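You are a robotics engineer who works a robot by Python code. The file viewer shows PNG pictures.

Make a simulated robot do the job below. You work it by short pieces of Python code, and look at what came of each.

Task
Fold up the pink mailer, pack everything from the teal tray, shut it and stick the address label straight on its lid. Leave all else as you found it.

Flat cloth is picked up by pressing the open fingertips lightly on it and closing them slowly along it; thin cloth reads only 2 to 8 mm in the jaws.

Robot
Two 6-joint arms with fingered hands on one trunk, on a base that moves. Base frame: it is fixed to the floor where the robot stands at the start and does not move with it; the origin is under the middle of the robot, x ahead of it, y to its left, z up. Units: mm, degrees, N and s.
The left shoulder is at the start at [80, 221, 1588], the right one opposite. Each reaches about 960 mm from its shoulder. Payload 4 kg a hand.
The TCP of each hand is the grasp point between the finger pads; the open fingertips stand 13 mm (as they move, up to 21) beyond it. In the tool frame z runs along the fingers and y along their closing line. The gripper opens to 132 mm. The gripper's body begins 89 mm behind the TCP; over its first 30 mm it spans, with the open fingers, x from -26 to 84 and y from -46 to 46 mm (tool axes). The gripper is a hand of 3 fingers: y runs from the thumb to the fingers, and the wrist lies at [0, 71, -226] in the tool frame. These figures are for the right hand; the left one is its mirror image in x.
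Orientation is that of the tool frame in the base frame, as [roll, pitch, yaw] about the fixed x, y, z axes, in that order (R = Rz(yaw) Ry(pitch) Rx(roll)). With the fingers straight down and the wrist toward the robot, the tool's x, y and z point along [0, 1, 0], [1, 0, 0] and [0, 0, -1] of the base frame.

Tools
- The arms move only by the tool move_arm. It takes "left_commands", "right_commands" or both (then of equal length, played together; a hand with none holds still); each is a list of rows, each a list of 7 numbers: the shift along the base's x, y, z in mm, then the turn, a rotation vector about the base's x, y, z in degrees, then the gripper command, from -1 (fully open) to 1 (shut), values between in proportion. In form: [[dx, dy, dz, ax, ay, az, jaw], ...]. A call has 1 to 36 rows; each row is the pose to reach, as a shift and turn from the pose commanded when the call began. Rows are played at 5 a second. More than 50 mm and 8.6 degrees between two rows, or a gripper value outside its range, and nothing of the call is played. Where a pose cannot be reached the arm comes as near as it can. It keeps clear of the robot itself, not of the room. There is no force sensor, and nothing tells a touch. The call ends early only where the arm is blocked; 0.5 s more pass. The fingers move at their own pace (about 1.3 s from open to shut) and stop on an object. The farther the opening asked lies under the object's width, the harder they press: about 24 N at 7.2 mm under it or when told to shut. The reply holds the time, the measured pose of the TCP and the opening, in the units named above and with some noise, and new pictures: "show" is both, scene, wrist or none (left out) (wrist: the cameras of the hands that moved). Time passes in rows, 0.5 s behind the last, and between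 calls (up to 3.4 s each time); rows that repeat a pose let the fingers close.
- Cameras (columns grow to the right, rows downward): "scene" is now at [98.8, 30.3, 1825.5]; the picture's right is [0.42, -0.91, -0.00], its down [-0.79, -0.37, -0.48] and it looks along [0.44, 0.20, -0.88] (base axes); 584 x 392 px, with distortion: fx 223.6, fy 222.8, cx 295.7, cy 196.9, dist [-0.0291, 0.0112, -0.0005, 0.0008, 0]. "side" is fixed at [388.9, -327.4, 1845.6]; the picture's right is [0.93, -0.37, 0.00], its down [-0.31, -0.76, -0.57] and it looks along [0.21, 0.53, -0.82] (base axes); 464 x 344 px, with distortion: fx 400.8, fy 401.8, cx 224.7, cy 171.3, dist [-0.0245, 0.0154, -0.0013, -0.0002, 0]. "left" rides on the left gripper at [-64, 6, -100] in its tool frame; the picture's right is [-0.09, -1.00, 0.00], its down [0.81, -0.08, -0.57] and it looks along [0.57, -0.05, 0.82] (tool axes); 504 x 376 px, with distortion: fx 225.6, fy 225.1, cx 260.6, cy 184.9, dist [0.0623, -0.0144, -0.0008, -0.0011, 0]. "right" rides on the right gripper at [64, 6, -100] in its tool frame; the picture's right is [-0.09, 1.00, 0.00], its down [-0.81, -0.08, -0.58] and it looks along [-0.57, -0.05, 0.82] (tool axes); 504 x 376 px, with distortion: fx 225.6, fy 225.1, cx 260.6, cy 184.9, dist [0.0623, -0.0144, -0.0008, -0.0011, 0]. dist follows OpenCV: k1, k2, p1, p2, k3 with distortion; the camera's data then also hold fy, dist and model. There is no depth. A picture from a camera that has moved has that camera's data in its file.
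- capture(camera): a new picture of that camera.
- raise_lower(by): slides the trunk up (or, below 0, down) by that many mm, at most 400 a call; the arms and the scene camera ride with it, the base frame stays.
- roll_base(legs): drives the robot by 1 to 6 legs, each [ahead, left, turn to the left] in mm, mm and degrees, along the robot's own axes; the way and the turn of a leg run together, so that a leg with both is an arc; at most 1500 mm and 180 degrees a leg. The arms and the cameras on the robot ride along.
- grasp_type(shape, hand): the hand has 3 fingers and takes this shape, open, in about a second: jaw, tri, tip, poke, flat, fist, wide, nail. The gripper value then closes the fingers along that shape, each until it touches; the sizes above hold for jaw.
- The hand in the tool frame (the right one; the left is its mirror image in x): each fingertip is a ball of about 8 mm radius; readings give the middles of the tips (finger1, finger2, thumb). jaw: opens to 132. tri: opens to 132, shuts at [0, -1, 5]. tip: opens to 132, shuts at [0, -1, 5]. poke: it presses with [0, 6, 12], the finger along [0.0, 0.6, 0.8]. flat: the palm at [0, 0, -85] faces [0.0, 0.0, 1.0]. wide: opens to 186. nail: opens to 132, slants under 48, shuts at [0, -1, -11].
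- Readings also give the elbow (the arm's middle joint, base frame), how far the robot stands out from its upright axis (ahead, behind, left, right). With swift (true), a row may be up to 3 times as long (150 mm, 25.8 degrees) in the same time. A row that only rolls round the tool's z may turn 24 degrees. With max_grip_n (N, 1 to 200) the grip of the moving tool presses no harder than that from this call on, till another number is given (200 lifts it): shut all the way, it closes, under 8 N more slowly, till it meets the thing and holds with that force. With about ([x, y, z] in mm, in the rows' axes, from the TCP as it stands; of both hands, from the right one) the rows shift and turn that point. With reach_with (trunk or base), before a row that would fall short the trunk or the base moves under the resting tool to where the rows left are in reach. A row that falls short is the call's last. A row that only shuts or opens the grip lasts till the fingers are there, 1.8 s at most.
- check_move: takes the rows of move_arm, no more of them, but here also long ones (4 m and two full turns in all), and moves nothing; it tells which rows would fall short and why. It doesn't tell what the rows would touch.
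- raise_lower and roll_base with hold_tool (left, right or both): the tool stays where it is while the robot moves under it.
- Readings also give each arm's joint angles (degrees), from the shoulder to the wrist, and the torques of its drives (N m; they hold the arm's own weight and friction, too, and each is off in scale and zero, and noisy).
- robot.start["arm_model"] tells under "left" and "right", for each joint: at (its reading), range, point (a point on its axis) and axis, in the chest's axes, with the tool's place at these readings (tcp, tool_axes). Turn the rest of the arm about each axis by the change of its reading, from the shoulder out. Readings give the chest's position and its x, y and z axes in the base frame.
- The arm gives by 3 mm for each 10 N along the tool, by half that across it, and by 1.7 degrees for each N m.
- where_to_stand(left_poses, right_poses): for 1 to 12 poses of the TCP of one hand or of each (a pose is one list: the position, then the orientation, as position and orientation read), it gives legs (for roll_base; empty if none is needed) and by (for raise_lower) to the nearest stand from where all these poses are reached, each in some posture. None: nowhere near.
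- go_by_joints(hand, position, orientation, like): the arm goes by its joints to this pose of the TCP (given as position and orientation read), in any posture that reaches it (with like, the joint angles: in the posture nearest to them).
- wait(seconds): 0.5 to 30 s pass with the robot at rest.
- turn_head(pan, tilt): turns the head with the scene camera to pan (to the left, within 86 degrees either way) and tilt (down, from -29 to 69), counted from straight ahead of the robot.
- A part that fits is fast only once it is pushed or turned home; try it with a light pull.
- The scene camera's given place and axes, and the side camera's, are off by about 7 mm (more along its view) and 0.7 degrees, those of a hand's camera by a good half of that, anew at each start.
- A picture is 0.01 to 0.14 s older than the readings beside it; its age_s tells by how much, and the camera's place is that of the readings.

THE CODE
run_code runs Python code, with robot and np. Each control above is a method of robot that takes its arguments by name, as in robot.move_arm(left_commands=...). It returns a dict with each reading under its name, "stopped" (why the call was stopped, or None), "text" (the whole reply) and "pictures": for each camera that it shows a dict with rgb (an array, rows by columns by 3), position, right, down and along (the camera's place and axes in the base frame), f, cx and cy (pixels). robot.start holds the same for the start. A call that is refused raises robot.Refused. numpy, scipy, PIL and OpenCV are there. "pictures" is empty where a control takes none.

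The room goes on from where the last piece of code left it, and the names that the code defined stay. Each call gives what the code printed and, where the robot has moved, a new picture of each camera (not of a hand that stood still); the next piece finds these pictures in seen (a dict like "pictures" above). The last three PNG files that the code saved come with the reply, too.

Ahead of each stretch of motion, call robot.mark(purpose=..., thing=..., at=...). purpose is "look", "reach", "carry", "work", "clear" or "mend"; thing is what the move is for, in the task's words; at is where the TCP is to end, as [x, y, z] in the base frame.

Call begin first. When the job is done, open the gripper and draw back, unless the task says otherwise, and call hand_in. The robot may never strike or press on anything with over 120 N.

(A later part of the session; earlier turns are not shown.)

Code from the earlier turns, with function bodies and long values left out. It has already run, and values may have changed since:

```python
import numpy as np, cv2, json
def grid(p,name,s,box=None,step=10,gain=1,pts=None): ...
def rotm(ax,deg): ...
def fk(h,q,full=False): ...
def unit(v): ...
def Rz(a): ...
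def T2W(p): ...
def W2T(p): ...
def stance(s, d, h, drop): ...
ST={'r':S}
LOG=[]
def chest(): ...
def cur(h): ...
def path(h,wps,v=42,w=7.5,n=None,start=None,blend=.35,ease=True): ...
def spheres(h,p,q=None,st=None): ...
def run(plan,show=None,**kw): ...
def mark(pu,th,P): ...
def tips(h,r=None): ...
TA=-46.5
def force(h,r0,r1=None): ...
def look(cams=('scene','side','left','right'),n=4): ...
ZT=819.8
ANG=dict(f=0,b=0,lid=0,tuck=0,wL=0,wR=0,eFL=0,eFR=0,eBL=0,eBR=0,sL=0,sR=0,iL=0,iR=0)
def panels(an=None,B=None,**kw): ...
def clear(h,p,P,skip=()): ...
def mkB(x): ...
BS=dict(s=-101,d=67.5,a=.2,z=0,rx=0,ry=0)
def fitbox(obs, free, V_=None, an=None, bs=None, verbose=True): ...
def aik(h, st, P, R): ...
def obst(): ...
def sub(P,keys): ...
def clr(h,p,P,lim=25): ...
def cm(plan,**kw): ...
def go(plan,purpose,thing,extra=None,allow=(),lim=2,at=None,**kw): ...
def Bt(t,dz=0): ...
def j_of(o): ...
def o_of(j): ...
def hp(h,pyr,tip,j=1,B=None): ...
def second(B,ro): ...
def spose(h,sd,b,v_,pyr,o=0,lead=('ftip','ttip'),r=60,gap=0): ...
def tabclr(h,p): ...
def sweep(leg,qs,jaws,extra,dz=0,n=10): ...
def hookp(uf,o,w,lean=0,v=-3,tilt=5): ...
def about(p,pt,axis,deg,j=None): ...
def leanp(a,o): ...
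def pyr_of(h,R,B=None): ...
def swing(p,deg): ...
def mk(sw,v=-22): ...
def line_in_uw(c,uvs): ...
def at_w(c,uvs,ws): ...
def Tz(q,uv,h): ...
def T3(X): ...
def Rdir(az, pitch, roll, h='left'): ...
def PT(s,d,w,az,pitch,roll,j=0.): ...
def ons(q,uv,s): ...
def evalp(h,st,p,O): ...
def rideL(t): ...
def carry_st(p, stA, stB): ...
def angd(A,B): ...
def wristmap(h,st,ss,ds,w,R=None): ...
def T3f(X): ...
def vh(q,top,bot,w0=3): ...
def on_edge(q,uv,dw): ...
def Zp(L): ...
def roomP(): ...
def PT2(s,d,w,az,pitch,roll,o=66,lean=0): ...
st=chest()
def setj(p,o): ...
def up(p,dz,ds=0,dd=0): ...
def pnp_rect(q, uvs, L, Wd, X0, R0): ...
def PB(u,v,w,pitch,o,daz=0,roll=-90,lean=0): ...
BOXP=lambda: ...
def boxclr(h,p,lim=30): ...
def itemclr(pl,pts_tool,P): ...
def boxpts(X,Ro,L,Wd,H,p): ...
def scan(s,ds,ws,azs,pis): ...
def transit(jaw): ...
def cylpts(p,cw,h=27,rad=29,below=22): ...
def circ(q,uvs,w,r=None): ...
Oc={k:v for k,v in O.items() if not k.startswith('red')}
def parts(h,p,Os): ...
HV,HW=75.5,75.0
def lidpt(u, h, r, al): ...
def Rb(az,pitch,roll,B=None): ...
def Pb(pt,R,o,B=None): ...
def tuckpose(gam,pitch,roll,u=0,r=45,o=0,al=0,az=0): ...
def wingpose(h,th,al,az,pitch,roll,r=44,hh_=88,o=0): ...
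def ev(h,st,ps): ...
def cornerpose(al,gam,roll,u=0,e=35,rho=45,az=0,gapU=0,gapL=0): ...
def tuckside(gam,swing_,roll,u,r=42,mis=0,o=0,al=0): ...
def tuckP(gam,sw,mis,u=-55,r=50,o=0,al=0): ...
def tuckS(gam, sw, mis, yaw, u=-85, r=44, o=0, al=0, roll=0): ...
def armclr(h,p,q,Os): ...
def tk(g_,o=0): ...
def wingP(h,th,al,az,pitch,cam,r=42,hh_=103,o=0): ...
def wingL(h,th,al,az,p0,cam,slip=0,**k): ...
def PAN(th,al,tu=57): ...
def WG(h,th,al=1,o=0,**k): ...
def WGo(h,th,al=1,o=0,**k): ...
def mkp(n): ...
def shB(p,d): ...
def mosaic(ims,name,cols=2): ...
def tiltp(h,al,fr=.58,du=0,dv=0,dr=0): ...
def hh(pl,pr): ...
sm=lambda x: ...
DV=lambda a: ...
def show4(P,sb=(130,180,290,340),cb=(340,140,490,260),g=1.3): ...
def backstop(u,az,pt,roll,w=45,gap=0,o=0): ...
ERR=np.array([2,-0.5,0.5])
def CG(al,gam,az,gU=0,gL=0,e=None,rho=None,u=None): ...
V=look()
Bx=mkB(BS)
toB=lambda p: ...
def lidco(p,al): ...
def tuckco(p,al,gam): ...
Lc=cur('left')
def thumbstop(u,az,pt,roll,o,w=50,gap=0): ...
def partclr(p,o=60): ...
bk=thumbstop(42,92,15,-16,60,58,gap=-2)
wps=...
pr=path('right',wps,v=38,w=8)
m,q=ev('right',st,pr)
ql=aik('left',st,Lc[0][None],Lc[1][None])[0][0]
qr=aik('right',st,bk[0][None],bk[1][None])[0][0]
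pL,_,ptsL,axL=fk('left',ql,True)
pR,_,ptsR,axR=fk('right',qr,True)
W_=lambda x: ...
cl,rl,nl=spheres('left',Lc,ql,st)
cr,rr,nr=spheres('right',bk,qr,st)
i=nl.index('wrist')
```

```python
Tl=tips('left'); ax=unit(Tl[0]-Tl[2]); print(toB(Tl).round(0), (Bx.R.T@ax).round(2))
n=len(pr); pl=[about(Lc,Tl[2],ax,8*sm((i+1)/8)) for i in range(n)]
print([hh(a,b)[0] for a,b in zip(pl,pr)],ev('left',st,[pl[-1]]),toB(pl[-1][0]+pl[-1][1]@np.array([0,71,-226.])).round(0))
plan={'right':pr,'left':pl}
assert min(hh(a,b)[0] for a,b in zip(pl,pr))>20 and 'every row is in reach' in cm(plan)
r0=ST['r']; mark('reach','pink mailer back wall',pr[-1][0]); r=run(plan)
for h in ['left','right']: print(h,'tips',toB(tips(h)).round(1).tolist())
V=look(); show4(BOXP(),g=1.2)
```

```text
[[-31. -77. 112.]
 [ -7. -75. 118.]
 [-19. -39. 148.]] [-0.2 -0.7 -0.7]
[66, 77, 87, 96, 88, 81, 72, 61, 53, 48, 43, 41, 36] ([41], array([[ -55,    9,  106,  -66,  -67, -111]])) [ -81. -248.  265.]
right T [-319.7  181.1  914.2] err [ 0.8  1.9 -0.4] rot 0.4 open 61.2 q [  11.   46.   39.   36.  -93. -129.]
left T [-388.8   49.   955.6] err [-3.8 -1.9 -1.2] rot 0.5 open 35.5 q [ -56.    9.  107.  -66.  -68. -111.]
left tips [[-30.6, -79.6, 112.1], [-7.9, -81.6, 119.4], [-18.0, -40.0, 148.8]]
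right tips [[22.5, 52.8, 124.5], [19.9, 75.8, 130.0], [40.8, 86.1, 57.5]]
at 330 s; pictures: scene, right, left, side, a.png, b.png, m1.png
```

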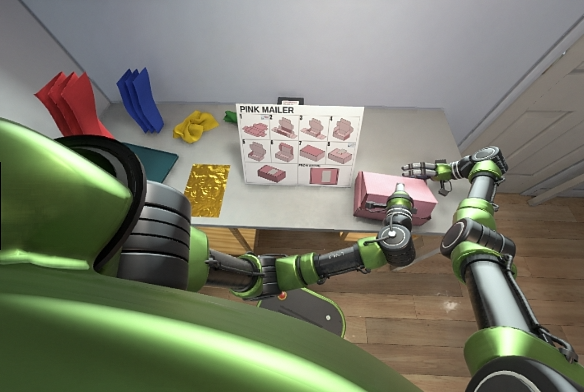

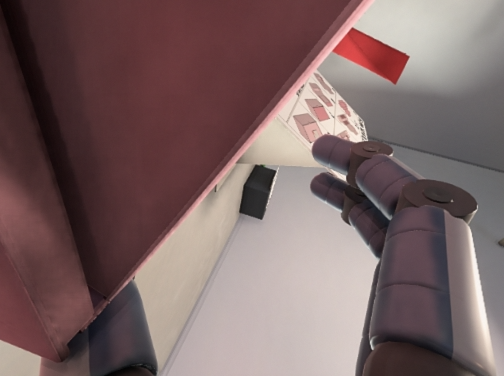

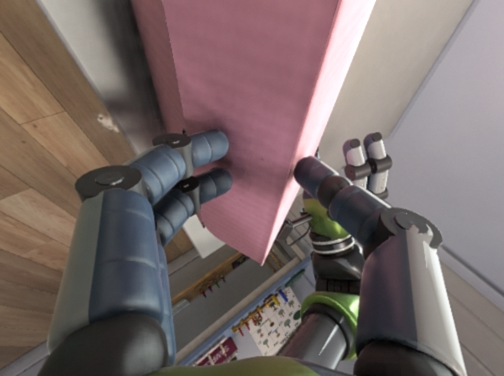

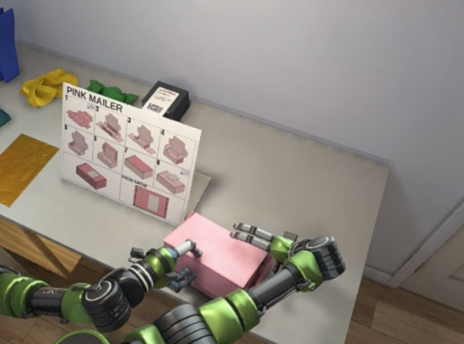

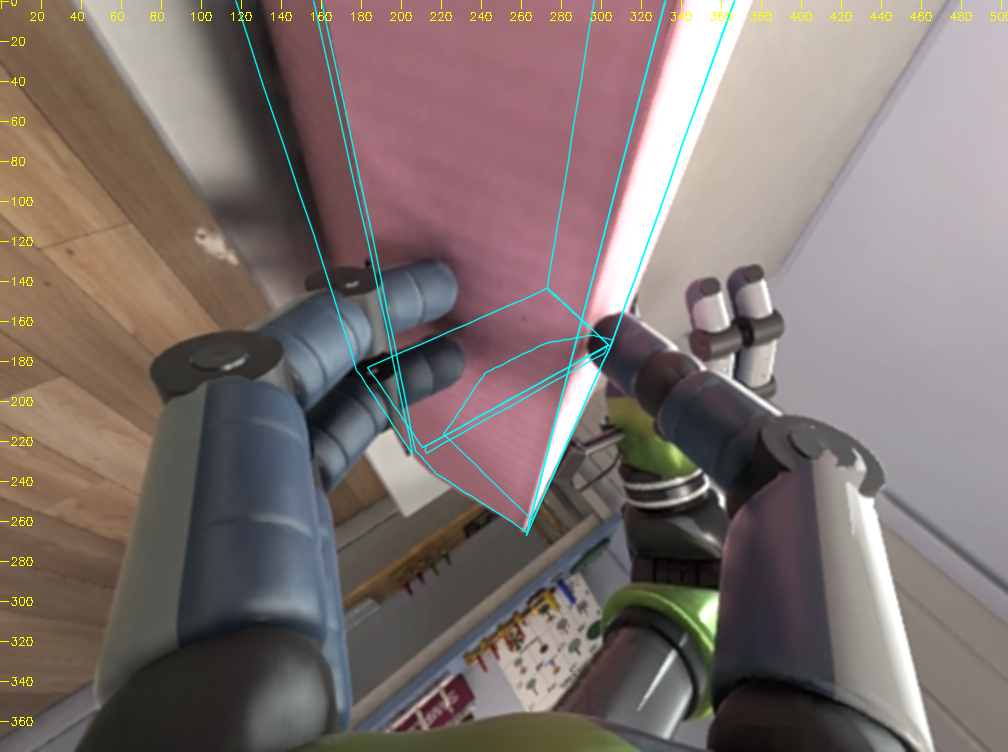

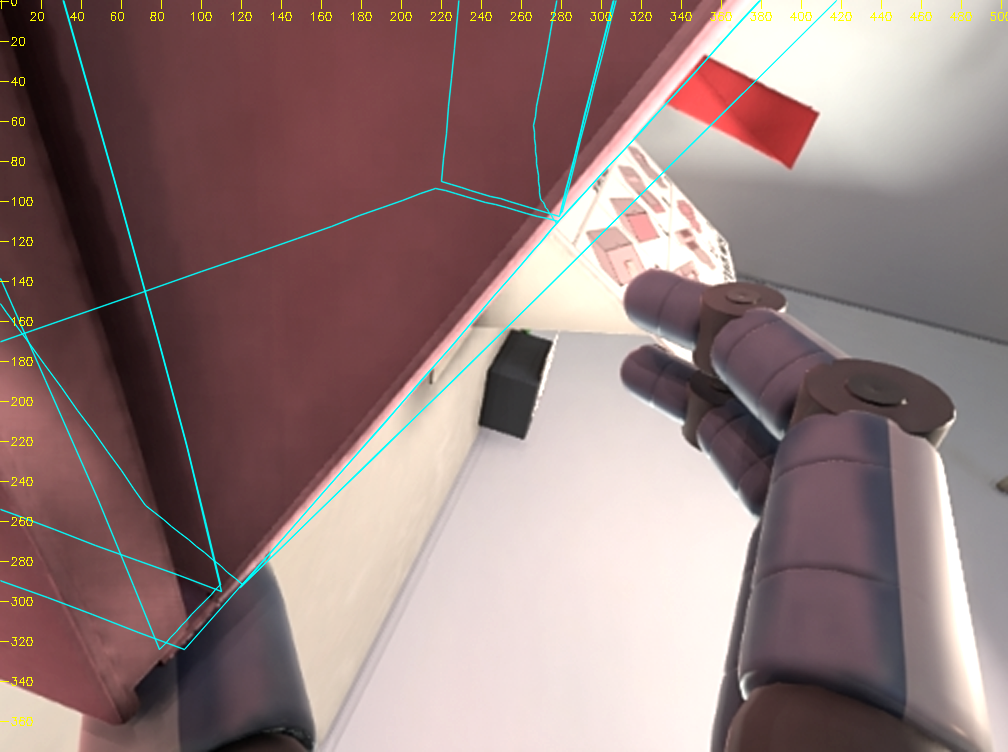

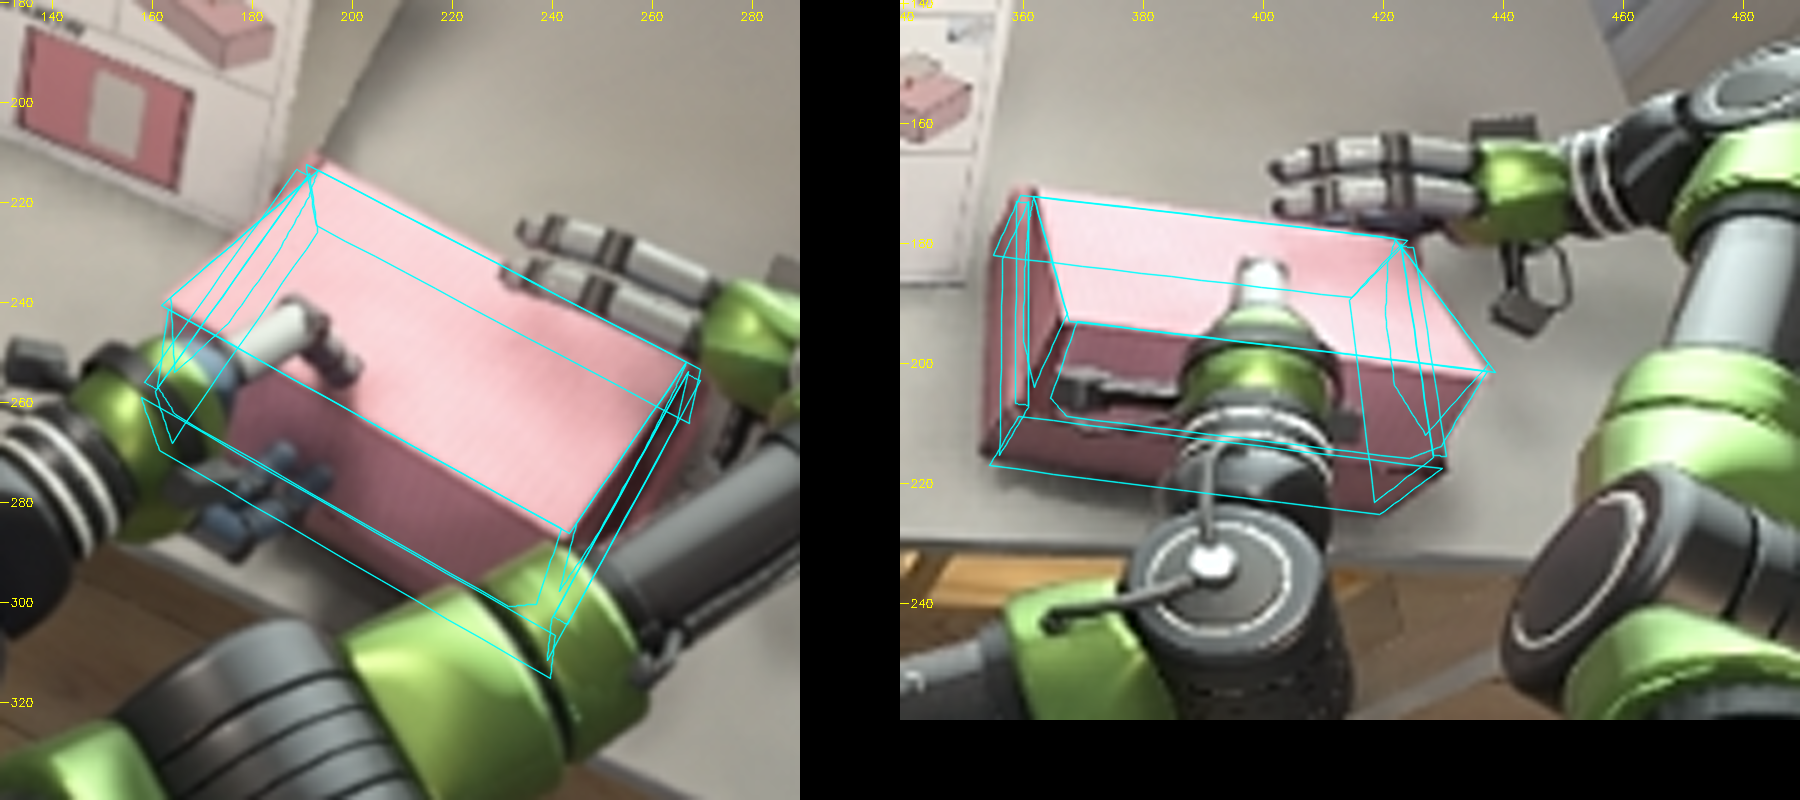

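```python
obs=[('side','lid',2,(243,287)),('side','lid',3,(161.5,239.8)),('scene','lid',3,(366.8,193)),('scene','lid',2,(437.5,202)),('scene','f',3,(353.2,208.5)),('scene','f',0,(353.3,215.5)),('scene','lid',1,(423.5,179.2)),('scene','lid',0,(361,171)),('side','tL',1,(190,209.5)),
     ('left','lid',2,(263,264)),('left','lid',(2,3),(339,5)),('left','lid',(2,3),(307,120)),('left','f',(0,1),(133,10)),('left','f',(0,1),(162,110)),
     ('left','tuck',(3,4),(161,10)),('left','tuck',(3,4),(182,110)),('right','lid',(1,2),(355,10)),('right','lid',(1,2),(130,277)),('right','tR',1,(62,355))]
an,bs=fitbox(obs,['s','d','a','lid','tuck'])
ANG.update(an); BS.update(bs); Bx=mkB(BS); toB=lambda p:(np.array(p)-Bx.p([0,0,0]))@Bx.R
def state():
    T_=toB(tips('left')); al=ANG['lid']+1
    print('L',T_.round(1).tolist(),'thumb',lidco(T_[2],al).round(1),'f',[tuckco(t,al,ANG['tuck']).round(1) for t in T_[:2]])
    print('R thumb',toB(tips('right'))[2].round(1),'tuck tip',toB(panels()['tuck'][3]).round(1),'radius',np.linalg.norm(toB(panels()['tuck'][3])[1:]-[HV,HW]).round(1))
state(); show4(BOXP(),g=1.2)
```

```text
{'s': '-362.7±1.5', 'd': '114.5±1.2', 'a': '-7.6±0.6', 'lid': '61.1±0.6', 'tuck': '90.9±2.2'} rms 1.02 max 4.4
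L [[-27.6, -85.4, 112.1], [-4.9, -86.6, 119.4], [-16.2, -45.4, 148.8]] thumb [141.4  -8.5] f [array([42.4, 11.2]), array([36.5, 15.6])]
R thumb [38.7 82.5 57.5] tuck tip [ 94.  -86.4  84.6] radius 162.2
at 330 s; pictures: a.png, b.png, m1.png
```

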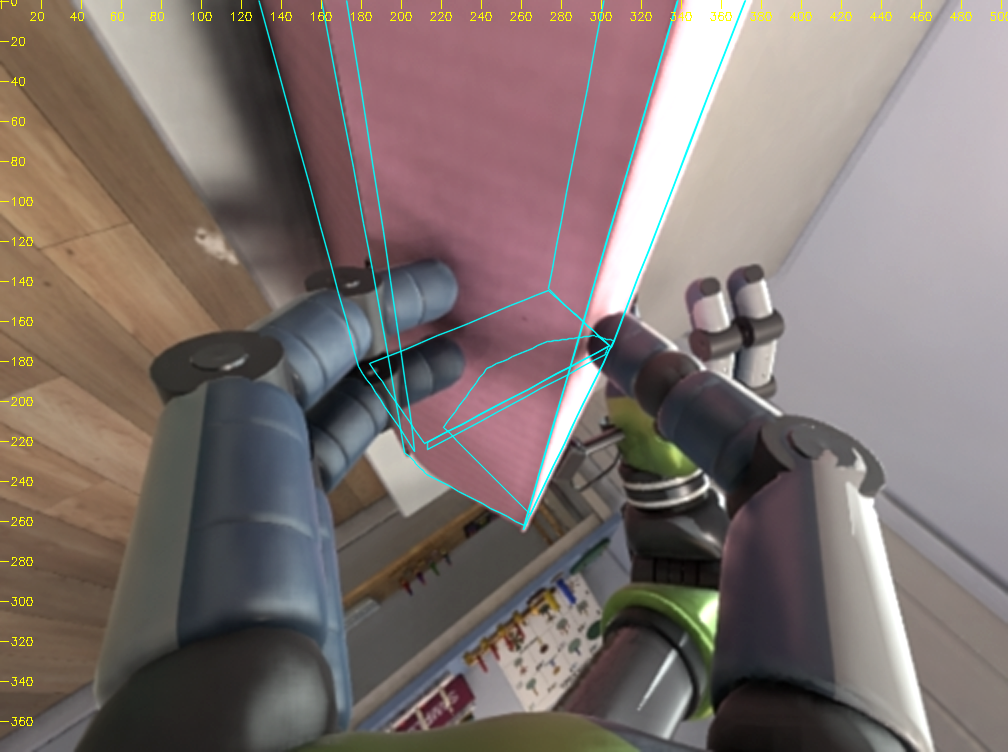

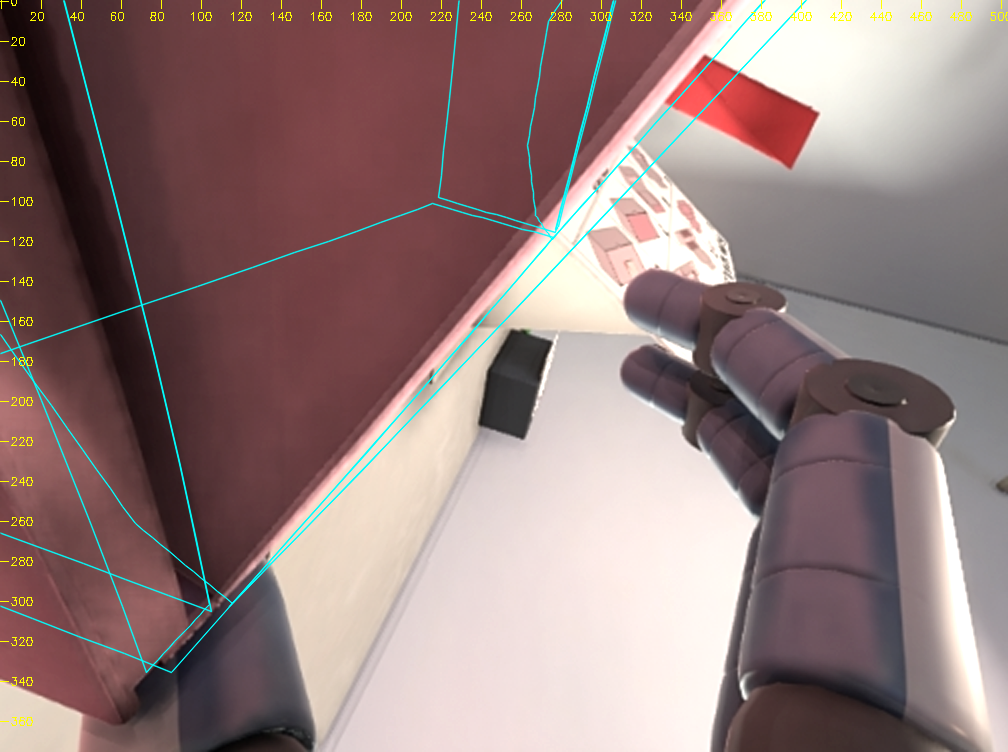

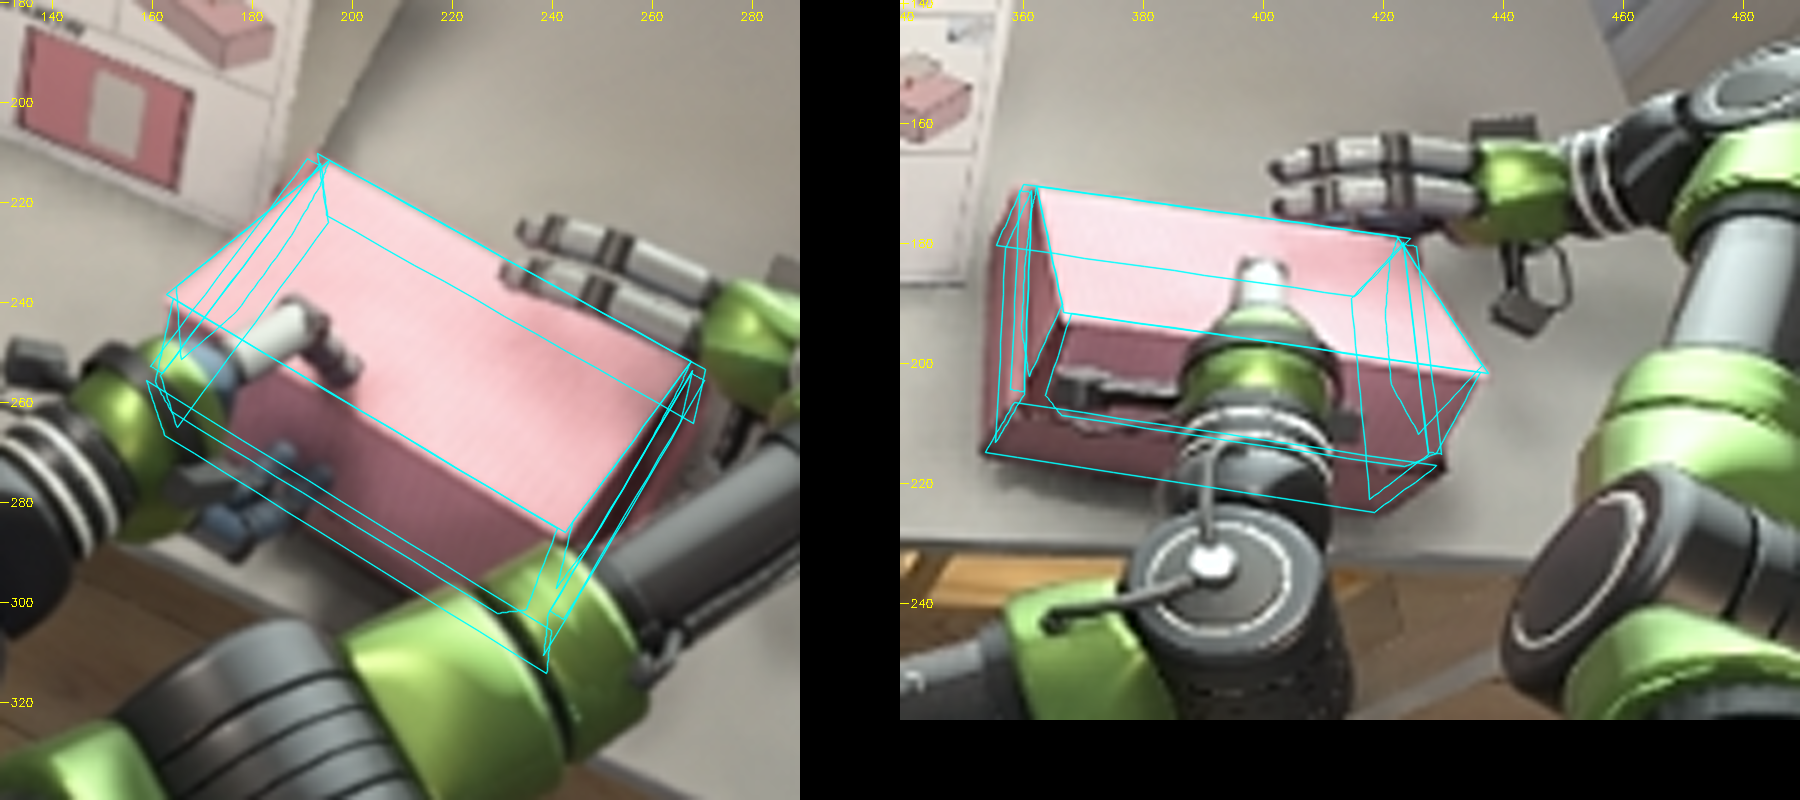

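```python
BS['d']=112.5; BS['a']=-7.3; Bx=mkB(BS); toB=lambda p:(np.array(p)-Bx.p([0,0,0]))@Bx.R
UG=-17
seq=[(61.8,97,15,11,40,-1.2),(61.6,102,13,14,40,-1),(61.5,107,11,17,40,-1),(61.7,111,10,19.5,40,-1),(62.5,113.5,9,21,40,-1.5),(64.5,114,8,21,39.5,-2.5),(66.8,114,7,21,38.5,-2.5),(68.5,114,7,21,38,-2.5),(69,113.5,7,21,38,-2.5)]
pl=[CG(a,g,az,gu,-1.0,e=e,rho=rho) for a,g,az,e,rho,gu in seq]
print(toB(cur('left')[0]).round(1),round(o_of(cur('left')[2]),1),[(toB(p[0]).round(1).tolist(),round(o_of(p[2]),1)) for p in pl])
print([hh(p,cur('right'))[0] for p in pl],clr('left',pl[-1],sub(PAN(90,69,113),['f']),25))
r0=ST['r']; r=go({'left':pl},'work','pink mailer tuck flap')
ANG.update(lid=68,tuck=108); state(); print(force('left',r0)[0].round(1),force('right',r0)[0].round(1))
V=look(); show4(BOXP(),g=1.2)
```

```text
[-17.  -62.1 137. ] 35.8 [([-16.2, -63.9, 133.3], 34.6), ([-16.1, -60.8, 132.2], 34.7), ([-15.9, -57.9, 130.9], 34.4), ([-15.8, -55.7, 129.3], 34.0), ([-15.7, -55.0, 126.7], 33.2), ([-15.6, -56.8, 121.9], 31.6), ([-15.6, -58.5, 117.1], 30.9), ([-15.6, -59.7, 113.4], 30.5), ([-15.6, -60.1, 112.3], 30.7)]
[46, 39, 32, 30, 28, 31, 34, 40, 41] {'f': 6}
left 9 rows, margin [47. 73. 43. 76. 46. 67.] end [-60.  10.  93. -88. -69. -99.] | 
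   hand-hand 21@4
left T [-387.3   51.7  931.5] err [-3.3 -1.1 -0.6] rot 0.2 open 33.6 q [-61.   9.  94. -88. -70. -98.]
L [[-27.8, -74.1, 87.9], [-3.9, -75.8, 93.1], [-16.3, -48.1, 127.1]] thumb [134.1  -4.4] f [array([41. ,  8.3]), array([35.9, 10.3])]
R thumb [37.  83.9 57.8] tuck tip [ 94.  -66.9  61. ] radius 143.1
[-1.4 -0.7 -0.3] [2.9 1.7 2.8]
at 333 s; pictures: scene, left, side, a.png, b.png, m1.png
```

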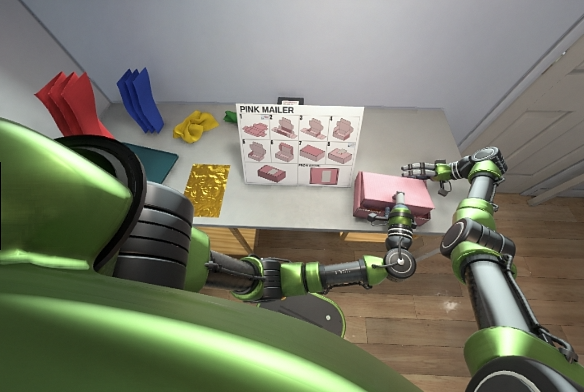

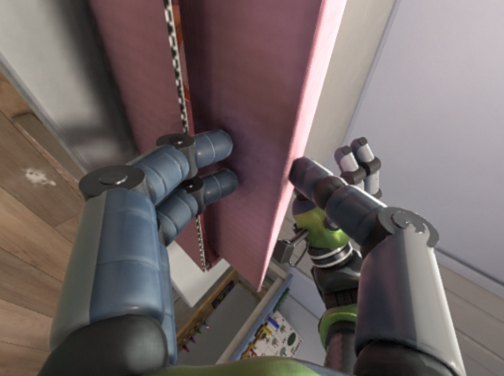

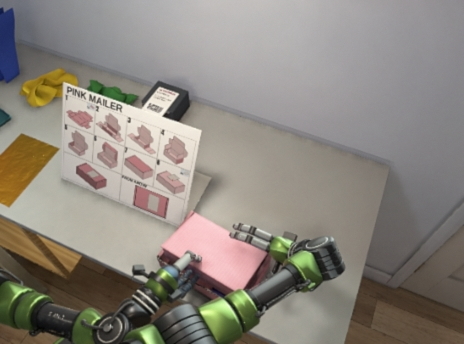

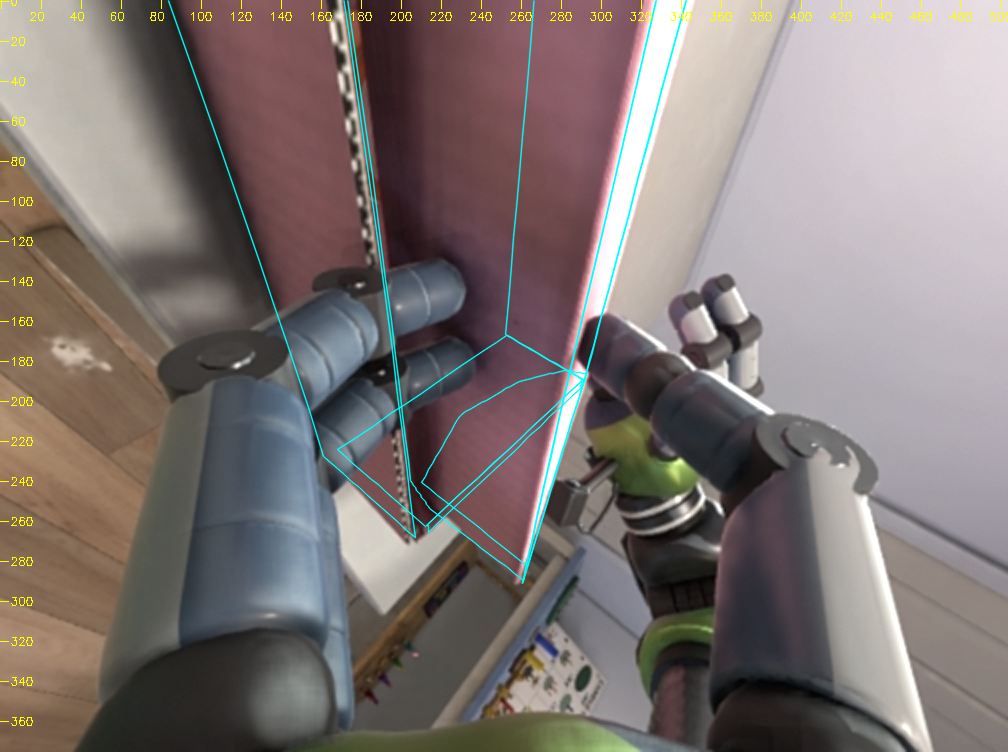

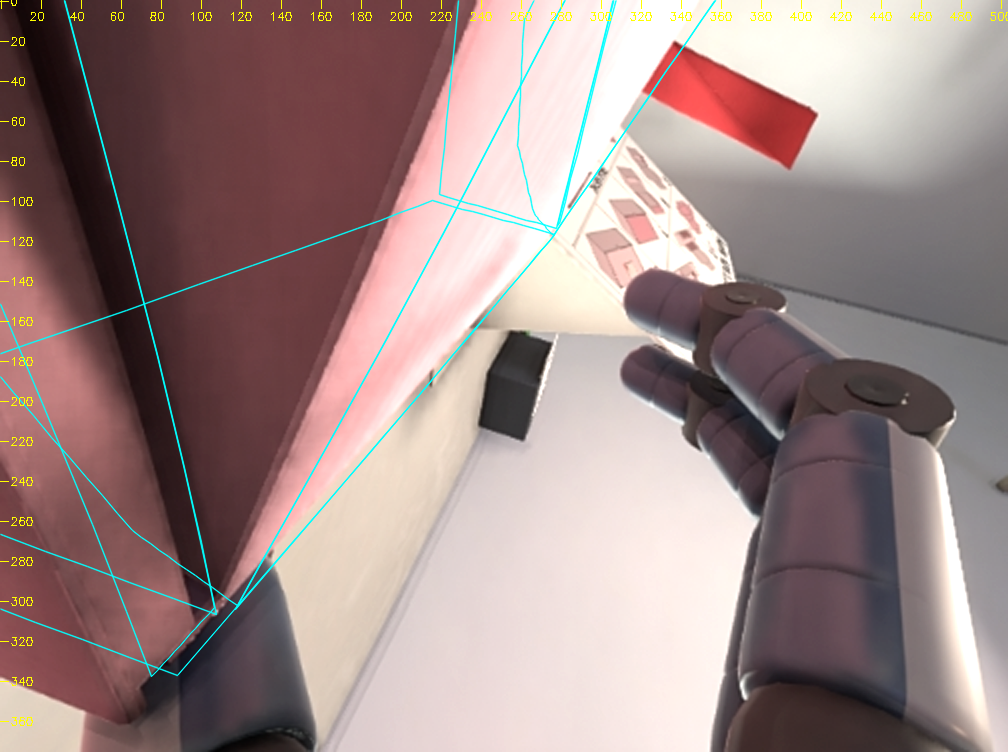

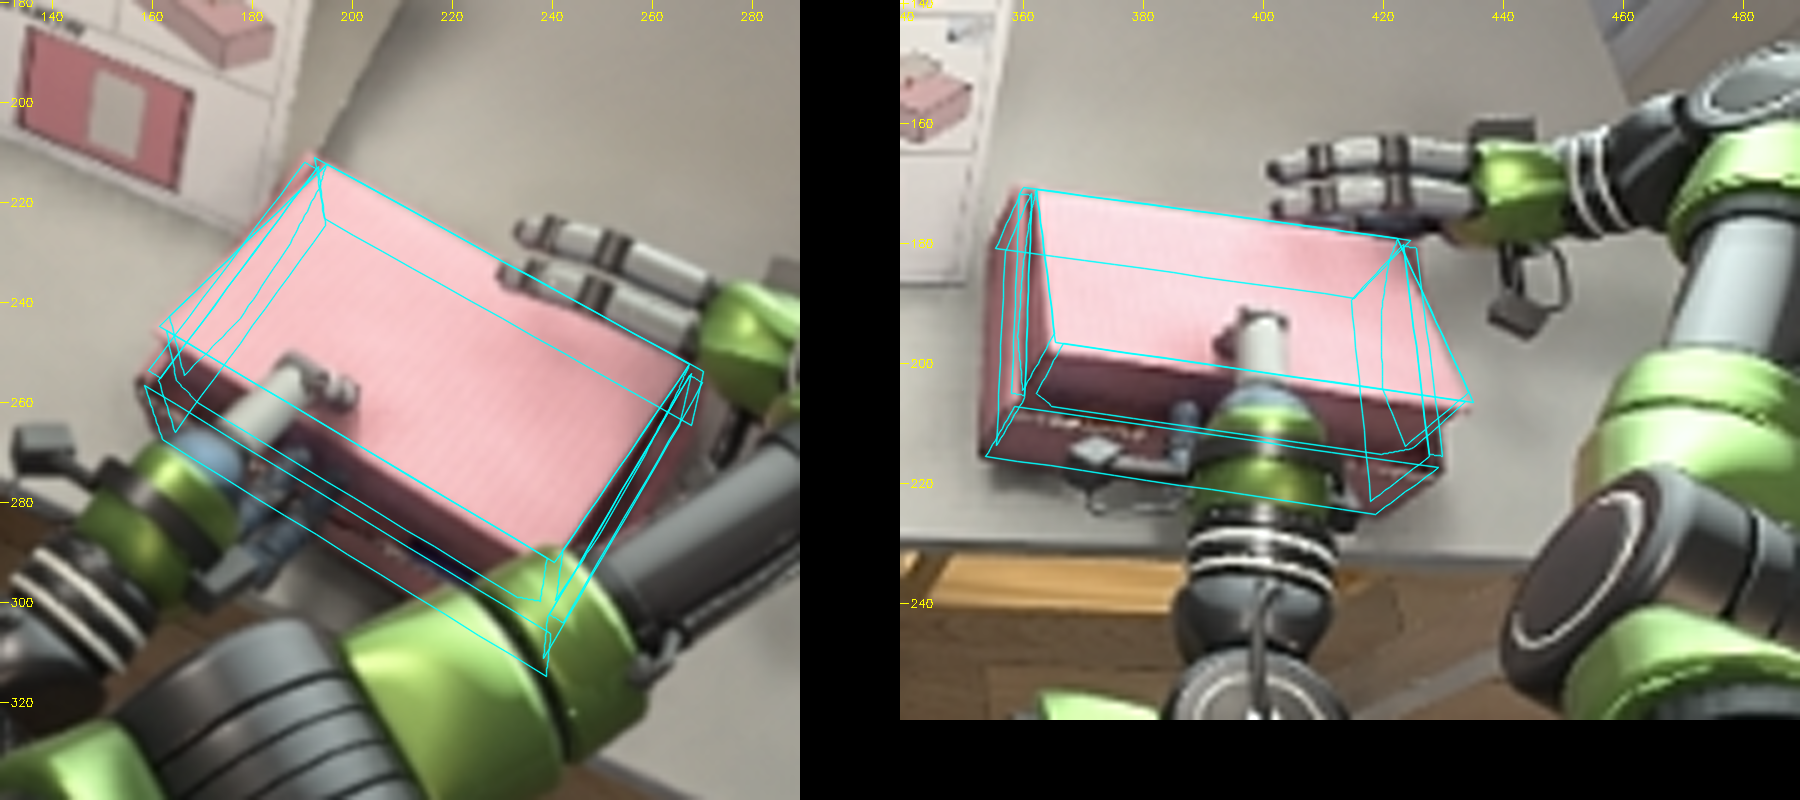

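```python
print(list(Oc)); print({k:np.round([T3(p) for p in v]).tolist() for k,v in Oc.items()})
```

```text
['blue', 'bluefront', 'beakers', 'greenedge', 'greentop', 'cloth', 'card']
{'blue': [[-1355.0, 432.0, 0.0], [-1350.0, 500.0, 0.0], [-1328.0, 580.0, 235.0], [-1338.0, 480.0, 235.0]], 'bluefront': [[-1355.0, 432.0, 0.0], [-1430.0, 435.0, 0.0], [-1420.0, 480.0, 235.0], [-1338.0, 480.0, 235.0]], 'beakers': [[-1180.0, -60.0, 130.0], [-1180.0, -330.0, 130.0], [-1480.0, -330.0, 130.0], [-1480.0, -60.0, 130.0]], 'greenedge': [[-1145.0, -10.0, 0.0], [-1145.0, -1200.0, 0.0], [-1145.0, -1200.0, -120.0], [-1145.0, -10.0, -120.0]], 'greentop': [[-1145.0, -10.0, 0.0], [-1145.0, -1200.0, 0.0], [-1700.0, -1200.0, 0.0], [-1700.0, -10.0, 0.0]], 'cloth': [[-1290.0, 390.0, 45.0], [-1290.0, 540.0, 45.0], [-1100.0, 540.0, 45.0], [-1100.0, 390.0, 45.0]], 'card': [[-920.0, 172.0, 0.0], [-495.0, 172.0, 0.0], [-495.0, 325.0, 268.0], [-920.0, 325.0, 268.0]]}
at 333 s; pictures: none, as the robot has not moved
```

```python
print(W2T(chest()[0]), ST['r']['robot x, y, heading'])
OL=dict(Oc); OL.update(sub(obst(),['table','tablefront','wall']))
OL['green']=[T2W(p+np.array([0,0,ZT])) for p in np.array([(-1010,470,32),(-900,470,32),(-900,560,32),(-1010,560,32.)])]
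OL['foot']=[T2W(p+np.array([0,0,ZT])) for p in np.array([(-920,172,5),(-495,172,5),(-495,370,5),(-920,370,5.)])]
pin=lambda az=-88,pt=12,ds=0,o=0,dw=0: PT2(-775+ds,480,75.7+dw,az,pt,0,o)
place=Pb([-21,-45,110],Rb(-88,35,0),0)
ovr=[PT2(-775,440,200,-88,25,0,0),PT2(-740,380,335,-88,35,0,0),PT2(-600,220,335,-90,35,0,0),PT2(-430,90,200,-93,35,0,0)]
Rp=Pb([30,0,86],Rb(55,60,-30),0)
for s_,d_,h_,dr in [(-815,-330,-25,330),(-815,-330,-25,250),(-815,-330,-22,290),(-830,-330,-22,330),(-800,-330,-22,330),(-780,-330,-15,330),(-850,-330,-30,330),(-815,-330,-30,330),(-815,-330,-25,380)]:
    S=stance(s_,d_,h_,dr)
    print((s_,d_,h_,dr),[evalp('left',S,p,OL) for p in [pin(),pin(ds=-50,o=30)]],[evalp('left',S,p,OL)[:2] for p in ovr+[place]],evalp('right',S,Rp,OL)[:2],ev('left',S,[pin()])[1].tolist())
```

```text
[-703.  -375.7 1337.2] [-65.9, -30.8, 21.5]
(-815, -330, -25, 330) [(22, 9, 'card/arm'), (20, 4, 'green/tlink')] [(-2, -3), (-26, 66), (-35, 106), (-13, 81), (1, 71)] (1, 74) [[25, 46, 48, 38, -92, -86]]
(-815, -330, -25, 250) [(-99, 0, ''), (-99, 0, '')] [(5, 14), (-19, 66), (-26, 108), (-2, 135), (12, 87)] (13, 74) [[25, 53, 22, 39, -77, -98]]
(-815, -330, -22, 290) [(30, 13, 'card/arm'), (29, 4, 'green/tlink')] [(2, 8), (-21, 66), (-29, 108), (-7, 113), (7, 87)] (6, 74) [[21, 51, 32, 38, -83, -92]]
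(-830, -330, -22, 330) [(25, 16, 'card/arm'), (23, 4, 'green/tlink')] [(0, 2), (-23, 66), (-32, 108), (-10, 93), (3, 84)] (1, 74) [[20, 49, 43, 38, -89, -86]]
(-800, -330, -22, 330) [(24, 7, 'card/arm'), (22, 4, 'green/tlink')] [(-2, -2), (-25, 66), (-34, 108), (-13, 82), (0, 73)] (0, 74) [[23, 49, 43, 38, -91, -88]]
(-780, -330, -15, 330) [(23, 8, 'card/arm'), (-99, 0, '')] [(0, 3), (-22, 66), (-32, 108), (-12, 90), (1, 83)] (-2, 74) [[16, 58, 26, 38, -84, -93]]
(-850, -330, -30, 330) [(21, 15, 'card/arm'), (19, 4, 'green/tlink')] [(-3, -2), (-26, 60), (-34, 101), (-12, 84), (2, 73)] (5, 74) [[28, 43, 54, 38, -93, -83]]
(-815, -330, -30, 330) [(19, 4, 'card/arm'), (17, 4, 'green/tlink')] [(-5, -8), (-28, 56), (-37, 92), (-15, 71), (0, 61)] (3, 74) [[32, 43, 54, 38, -95, -85]]
(-815, -330, -25, 380) [(16, 10, 'card/arm'), (14, 4, 'green/tlink')] [(-7, -10), (-29, 49), (-39, 82), (-19, 54), (-5, 37)] (-4, 74) [[25, 47, 55, 38, -98, -81]]
at 333 s; pictures: none, as the robot has not moved
```

```python
print([ (k,v) for k,v in ST['r'].items() if 'out' in k or 'ahead' in k])
print([ (l.get('robot x, y, heading'), [v for k,v in l.items() if 'out' in k or 'ahead' in k]) for l in LOG[:2]])
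print(sorted(set((round(W2T(np.array(l['chest position'],float))[0],-1),round(W2T(np.array(l['chest position'],float))[1],-1),round(l['robot x, y, heading'][2]-TA-90)) for l in LOG if 'chest position' in l)))
res=[]
for s_ in [-800,-830,-860]:
  for d_ in [-335,-350]:
    for h_ in [-18,-25,-32]:
      for dr in [255,280,305]:
        S=stance(s_,d_,h_,dr)
        a=[evalp('left',S,p,sub(OL,['card'])) for p in [pin(-86,10),pin(-86,10,ds=-40,o=30)]]
        if min(x[0] for x in a)<15: continue
        res.append((evalp('left',S,place,OL)[0],(s_,d_,h_,dr),a,evalp('right',S,Pb([30,0,86],Rb(65,45,-30),0),OL)[:2],ev('left',S,[pin(-86,10,ds=-40)])[1].tolist()))
for r_ in sorted(res,reverse=True)[:14]: print(r_)
```

```text
[("left joints allow a turn about the tool's z of", [50.0, -50.0]), ('stands out', [752.0, 290.0, 317.0, 405.0])]
[([2.1, 0.2, 0.1], [[120.0, -60.0], [738.0, 290.0, 350.0, 425.0]]), ([401.7, -558.0, 54.9], [[738.0, 290.0, 351.0, 424.0]])]
[(np.float64(-710.0), np.float64(-380.0), -22), (np.float64(-710.0), np.float64(-370.0), -22), (np.float64(-700.0), np.float64(-380.0), -22), (np.float64(-700.0), np.float64(-370.0), -22), (np.float64(-680.0), np.float64(-300.0), -43), (np.float64(-380.0), np.float64(-450.0), -20), (np.float64(-0.0), np.float64(-400.0), 11)]
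(13, (-830, -335, -25, 255), [(21, 19, 'card/arm'), (20, 47, 'card/arm')], (17, 71), [[28, 52, 23, 41, -78, -99]])
(13, (-860, -335, -32, 255), [(34, 21, 'card/arm'), (31, 48, 'card/arm')], (21, 71), [[34, 43, 40, 40, -83, -93]])
(13, (-860, -350, -32, 255), [(26, 21, 'card/arm'), (26, 49, 'card/arm')], (23, 71), [[34, 49, 28, 41, -79, -97]])
(12, (-860, -335, -25, 280), [(32, 26, 'card/arm'), (32, 54, 'card/arm')], (15, 71), [[25, 48, 35, 40, -82, -91]])
(11, (-830, -350, -32, 255), [(26, 14, 'card/arm'), (24, 41, 'card/arm')], (21, 71), [[37, 50, 27, 41, -80, -99]])
(10, (-830, -335, -32, 255), [(32, 12, 'card/arm'), (30, 39, 'card/arm')], (20, 71), [[37, 44, 38, 40, -85, -96]])
(10, (-860, -350, -32, 280), [(32, 20, 'card/arm'), (30, 48, 'card/arm')], (19, 71), [[34, 46, 38, 40, -84, -92]])
(9, (-830, -335, -25, 280), [(33, 18, 'card/arm'), (31, 46, 'card/arm')], (14, 71), [[28, 48, 35, 40, -84, -94]])
(9, (-860, -335, -25, 305), [(31, 25, 'card/arm'), (28, 53, 'card/arm')], (12, 71), [[25, 46, 42, 40, -86, -88]])
(9, (-860, -335, -32, 280), [(30, 20, 'card/arm'), (27, 47, 'card/arm')], (18, 71), [[34, 42, 46, 40, -87, -90]])
(9, (-860, -350, -25, 305), [(29, 26, 'card/arm'), (30, 54, 'card/arm')], (13, 71), [[25, 51, 32, 40, -83, -91]])
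(8, (-800, -335, -32, 255), [(30, 4, 'card/arm'), (29, 31, 'card/arm')], (18, 71), [[40, 45, 36, 40, -86, -98]])
(8, (-830, -335, -18, 305), [(23, 23, 'card/arm'), (23, 52, 'card/arm')], (8, 71), [[19, 55, 26, 40, -81, -94]])
(7, (-800, -335, -25, 280), [(31, 10, 'card/arm'), (30, 37, 'card/arm')], (13, 71), [[30, 49, 33, 40, -85, -96]])
at 333 s; pictures: none, as the robot has not moved
```

```python
SA=(-820,-315,-24,250); S=stance(*SA)
print([evalp('left',S,p,sub(OL,['card'])) for p in [pin(-86,10),pin(-86,10,ds=-40,o=30)]],evalp('left',S,place,OL),ev('left',S,[pin(-86,10,ds=-40)])[1].tolist())
def thumbP(al,e,r,pitch,o,az=10,u=-15):
    R=Rb(0,pitch,180); R=rotm(R[:,1],az)@R; t=np.array([0,-8.5-o/2,4.])
    return (Bx.p(lidpt(u,149-e,-r,al))-R@t+Rz(TA)@ERR,R,j_of(o))
Lc=cur('left'); print('thumb cmd now',lidco(toB(Lc[0]-Rz(TA)@ERR+Lc[1]@np.array([0,-8.5-o_of(Lc[2])/2,4.])),70.5))
seq=[(70.5,18,6,42,37,8),(71,18,6,48,42,10),(72.5,19,6,53,47,12),(76,20,6,55,50,12),(80,21,6,55,52,12),(84,22,6,55,52,12),(87.5,23,6,55,52,12),(90,24,6,55,52,12),(91.5,24,5,55,52,12)]
pl=[thumbP(*s_) for s_ in seq]
for p,s_ in zip(pl,seq): print(toB(p[0]).round(0),ev('left',st,[p])[0],clr('left',p,sub(PAN(90,s_[0],max(90,104-(s_[0]-68)*.7)),['f','tuck']),25),evalp('left',st,p,OL)[1:],hh(p,cur('right'))[0])
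Rc_=cur('right'); park=Pb([280,-60,150],Rb(55,40,-30),20)
pr=[Rc_]*2+path('right',[shB(Rc_,[8,6,42]),Pb([170,35,150],Rb(72,28,-25),40),park],v=36,w=8)
m,q=ev('right',st,pr); print(m,[hh(pl[min(i,len(pl)-1)],p)[0] for i,p in enumerate(pr)],[min(clear('right',p,sub(PAN(90,72,104),['lid','b','sR','tR'])).values()).round() for p in pr])
```

```text
[(34, 17, 'card/arm'), (32, 44, 'card/arm')] (12, 87, 'table/tlink') [[28, 45, 36, 40, -83, -96]]
thumb cmd now [128.7 -10.8]
[-14. -67. 107.] [45] {'f': 1, 'tuck': 1} (75, 'table/ftip') 36
[-14. -71. 107.] [45] {'f': 5, 'tuck': 8} (74, 'table/ftip') 31
[-14. -75. 104.] [45] {'f': 10, 'tuck': 10} (71, 'table/ftip') 31
[-14. -78.  97.] [45] {'f': 15, 'tuck': 11} (63, 'table/ftip') 32
[-14. -80.  87.] [45] {'f': 18, 'tuck': 12} (53, 'table/ftip') 36
[-14. -81.  78.] [45] {'f': 18, 'tuck': 13} (44, 'table/ftip') 40
[-14. -81.  70.] [46] {'f': 18, 'tuck': 14} (36, 'table/ftip') 43
[-14. -80.  65.] [46] {'f': 18, 'tuck': 15} (31, 'table/ftip') 46
[-14. -80.  61.] [47] {'f': 18, 'tuck': 15} (26, 'table/ftip') 48
[23, 23, 20, 16, 15, 14, 14, 14, 13, 12, 12, 12, 12] [36, 31, 32, 32, 35, 41, 48, 55, 62, 68, 75, 81, 84] [np.float64(-3.0), np.float64(-3.0), np.float64(-0.0), np.float64(16.0), np.float64(22.0), np.float64(30.0), np.float64(52.0), np.float64(73.0), np.float64(86.0), np.float64(103.0), np.float64(123.0), np.float64(140.0), np.float64(149.0)]
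at 333 s; pictures: none, as the robot has not moved
```

```python
seq[0]=(69.5,19,8,43,37,8); seq[1]=(70.5,19,7,49,43,10)
pl=[thumbP(*s_) for s_ in seq]
park=Pb([280,-60,150],Rb(50,28,-30),20)
pr=[Rc_]*2+path('right',[shB(Rc_,[8,6,42]),Pb([170,35,145],Rb(70,20,-25),40),park],v=38,w=8)
plan={'left':pl,'right':pr}
r0=ST['r']; r=go(plan,'work','pink mailer lid')
ANG.update(lid=89,tuck=90); state(); print(force('left',r0)[0].round(1))
V=look(); show4(BOXP(),g=1.1)
```

```text
left 12 rows, margin [48. 74. 46. 83. 45. 64.] end [ -57.    8.   97.  -68.  -68. -102.] | 
right 12 rows, margin [ 67.  76.  34. 127.  15.  42.] end [  40.   28.   87.   29. -100. -115.] | 
   hand-hand 27@1
left T [-387.5   33.   881. ] err [-1.8 -0.4  0.6] rot 0.8 open 52.0 q [ -58.    8.   97.  -69.  -69. -102.]
right T [-90.7  14.  971. ] err [-0.9  0.7 -1.1] rot 0.2 open 20.1 q [  40.   27.   88.   29. -100. -115.]
L [[-25.5, -105.3, 35.3], [-1.9, -108.4, 39.4], [-14.1, -50.3, 79.7]] thumb [125.8  -4.7] f [array([39.7, 31.8]), array([35.6, 34.9])]
R thumb [290.8 -58.3 135.4] tuck tip [ 94.  -73.3   7.5] radius 163.4
[ 0.3 -0.1 -4.1]
at 335 s; pictures: scene, right, left, side, a.png, b.png, m1.png
```

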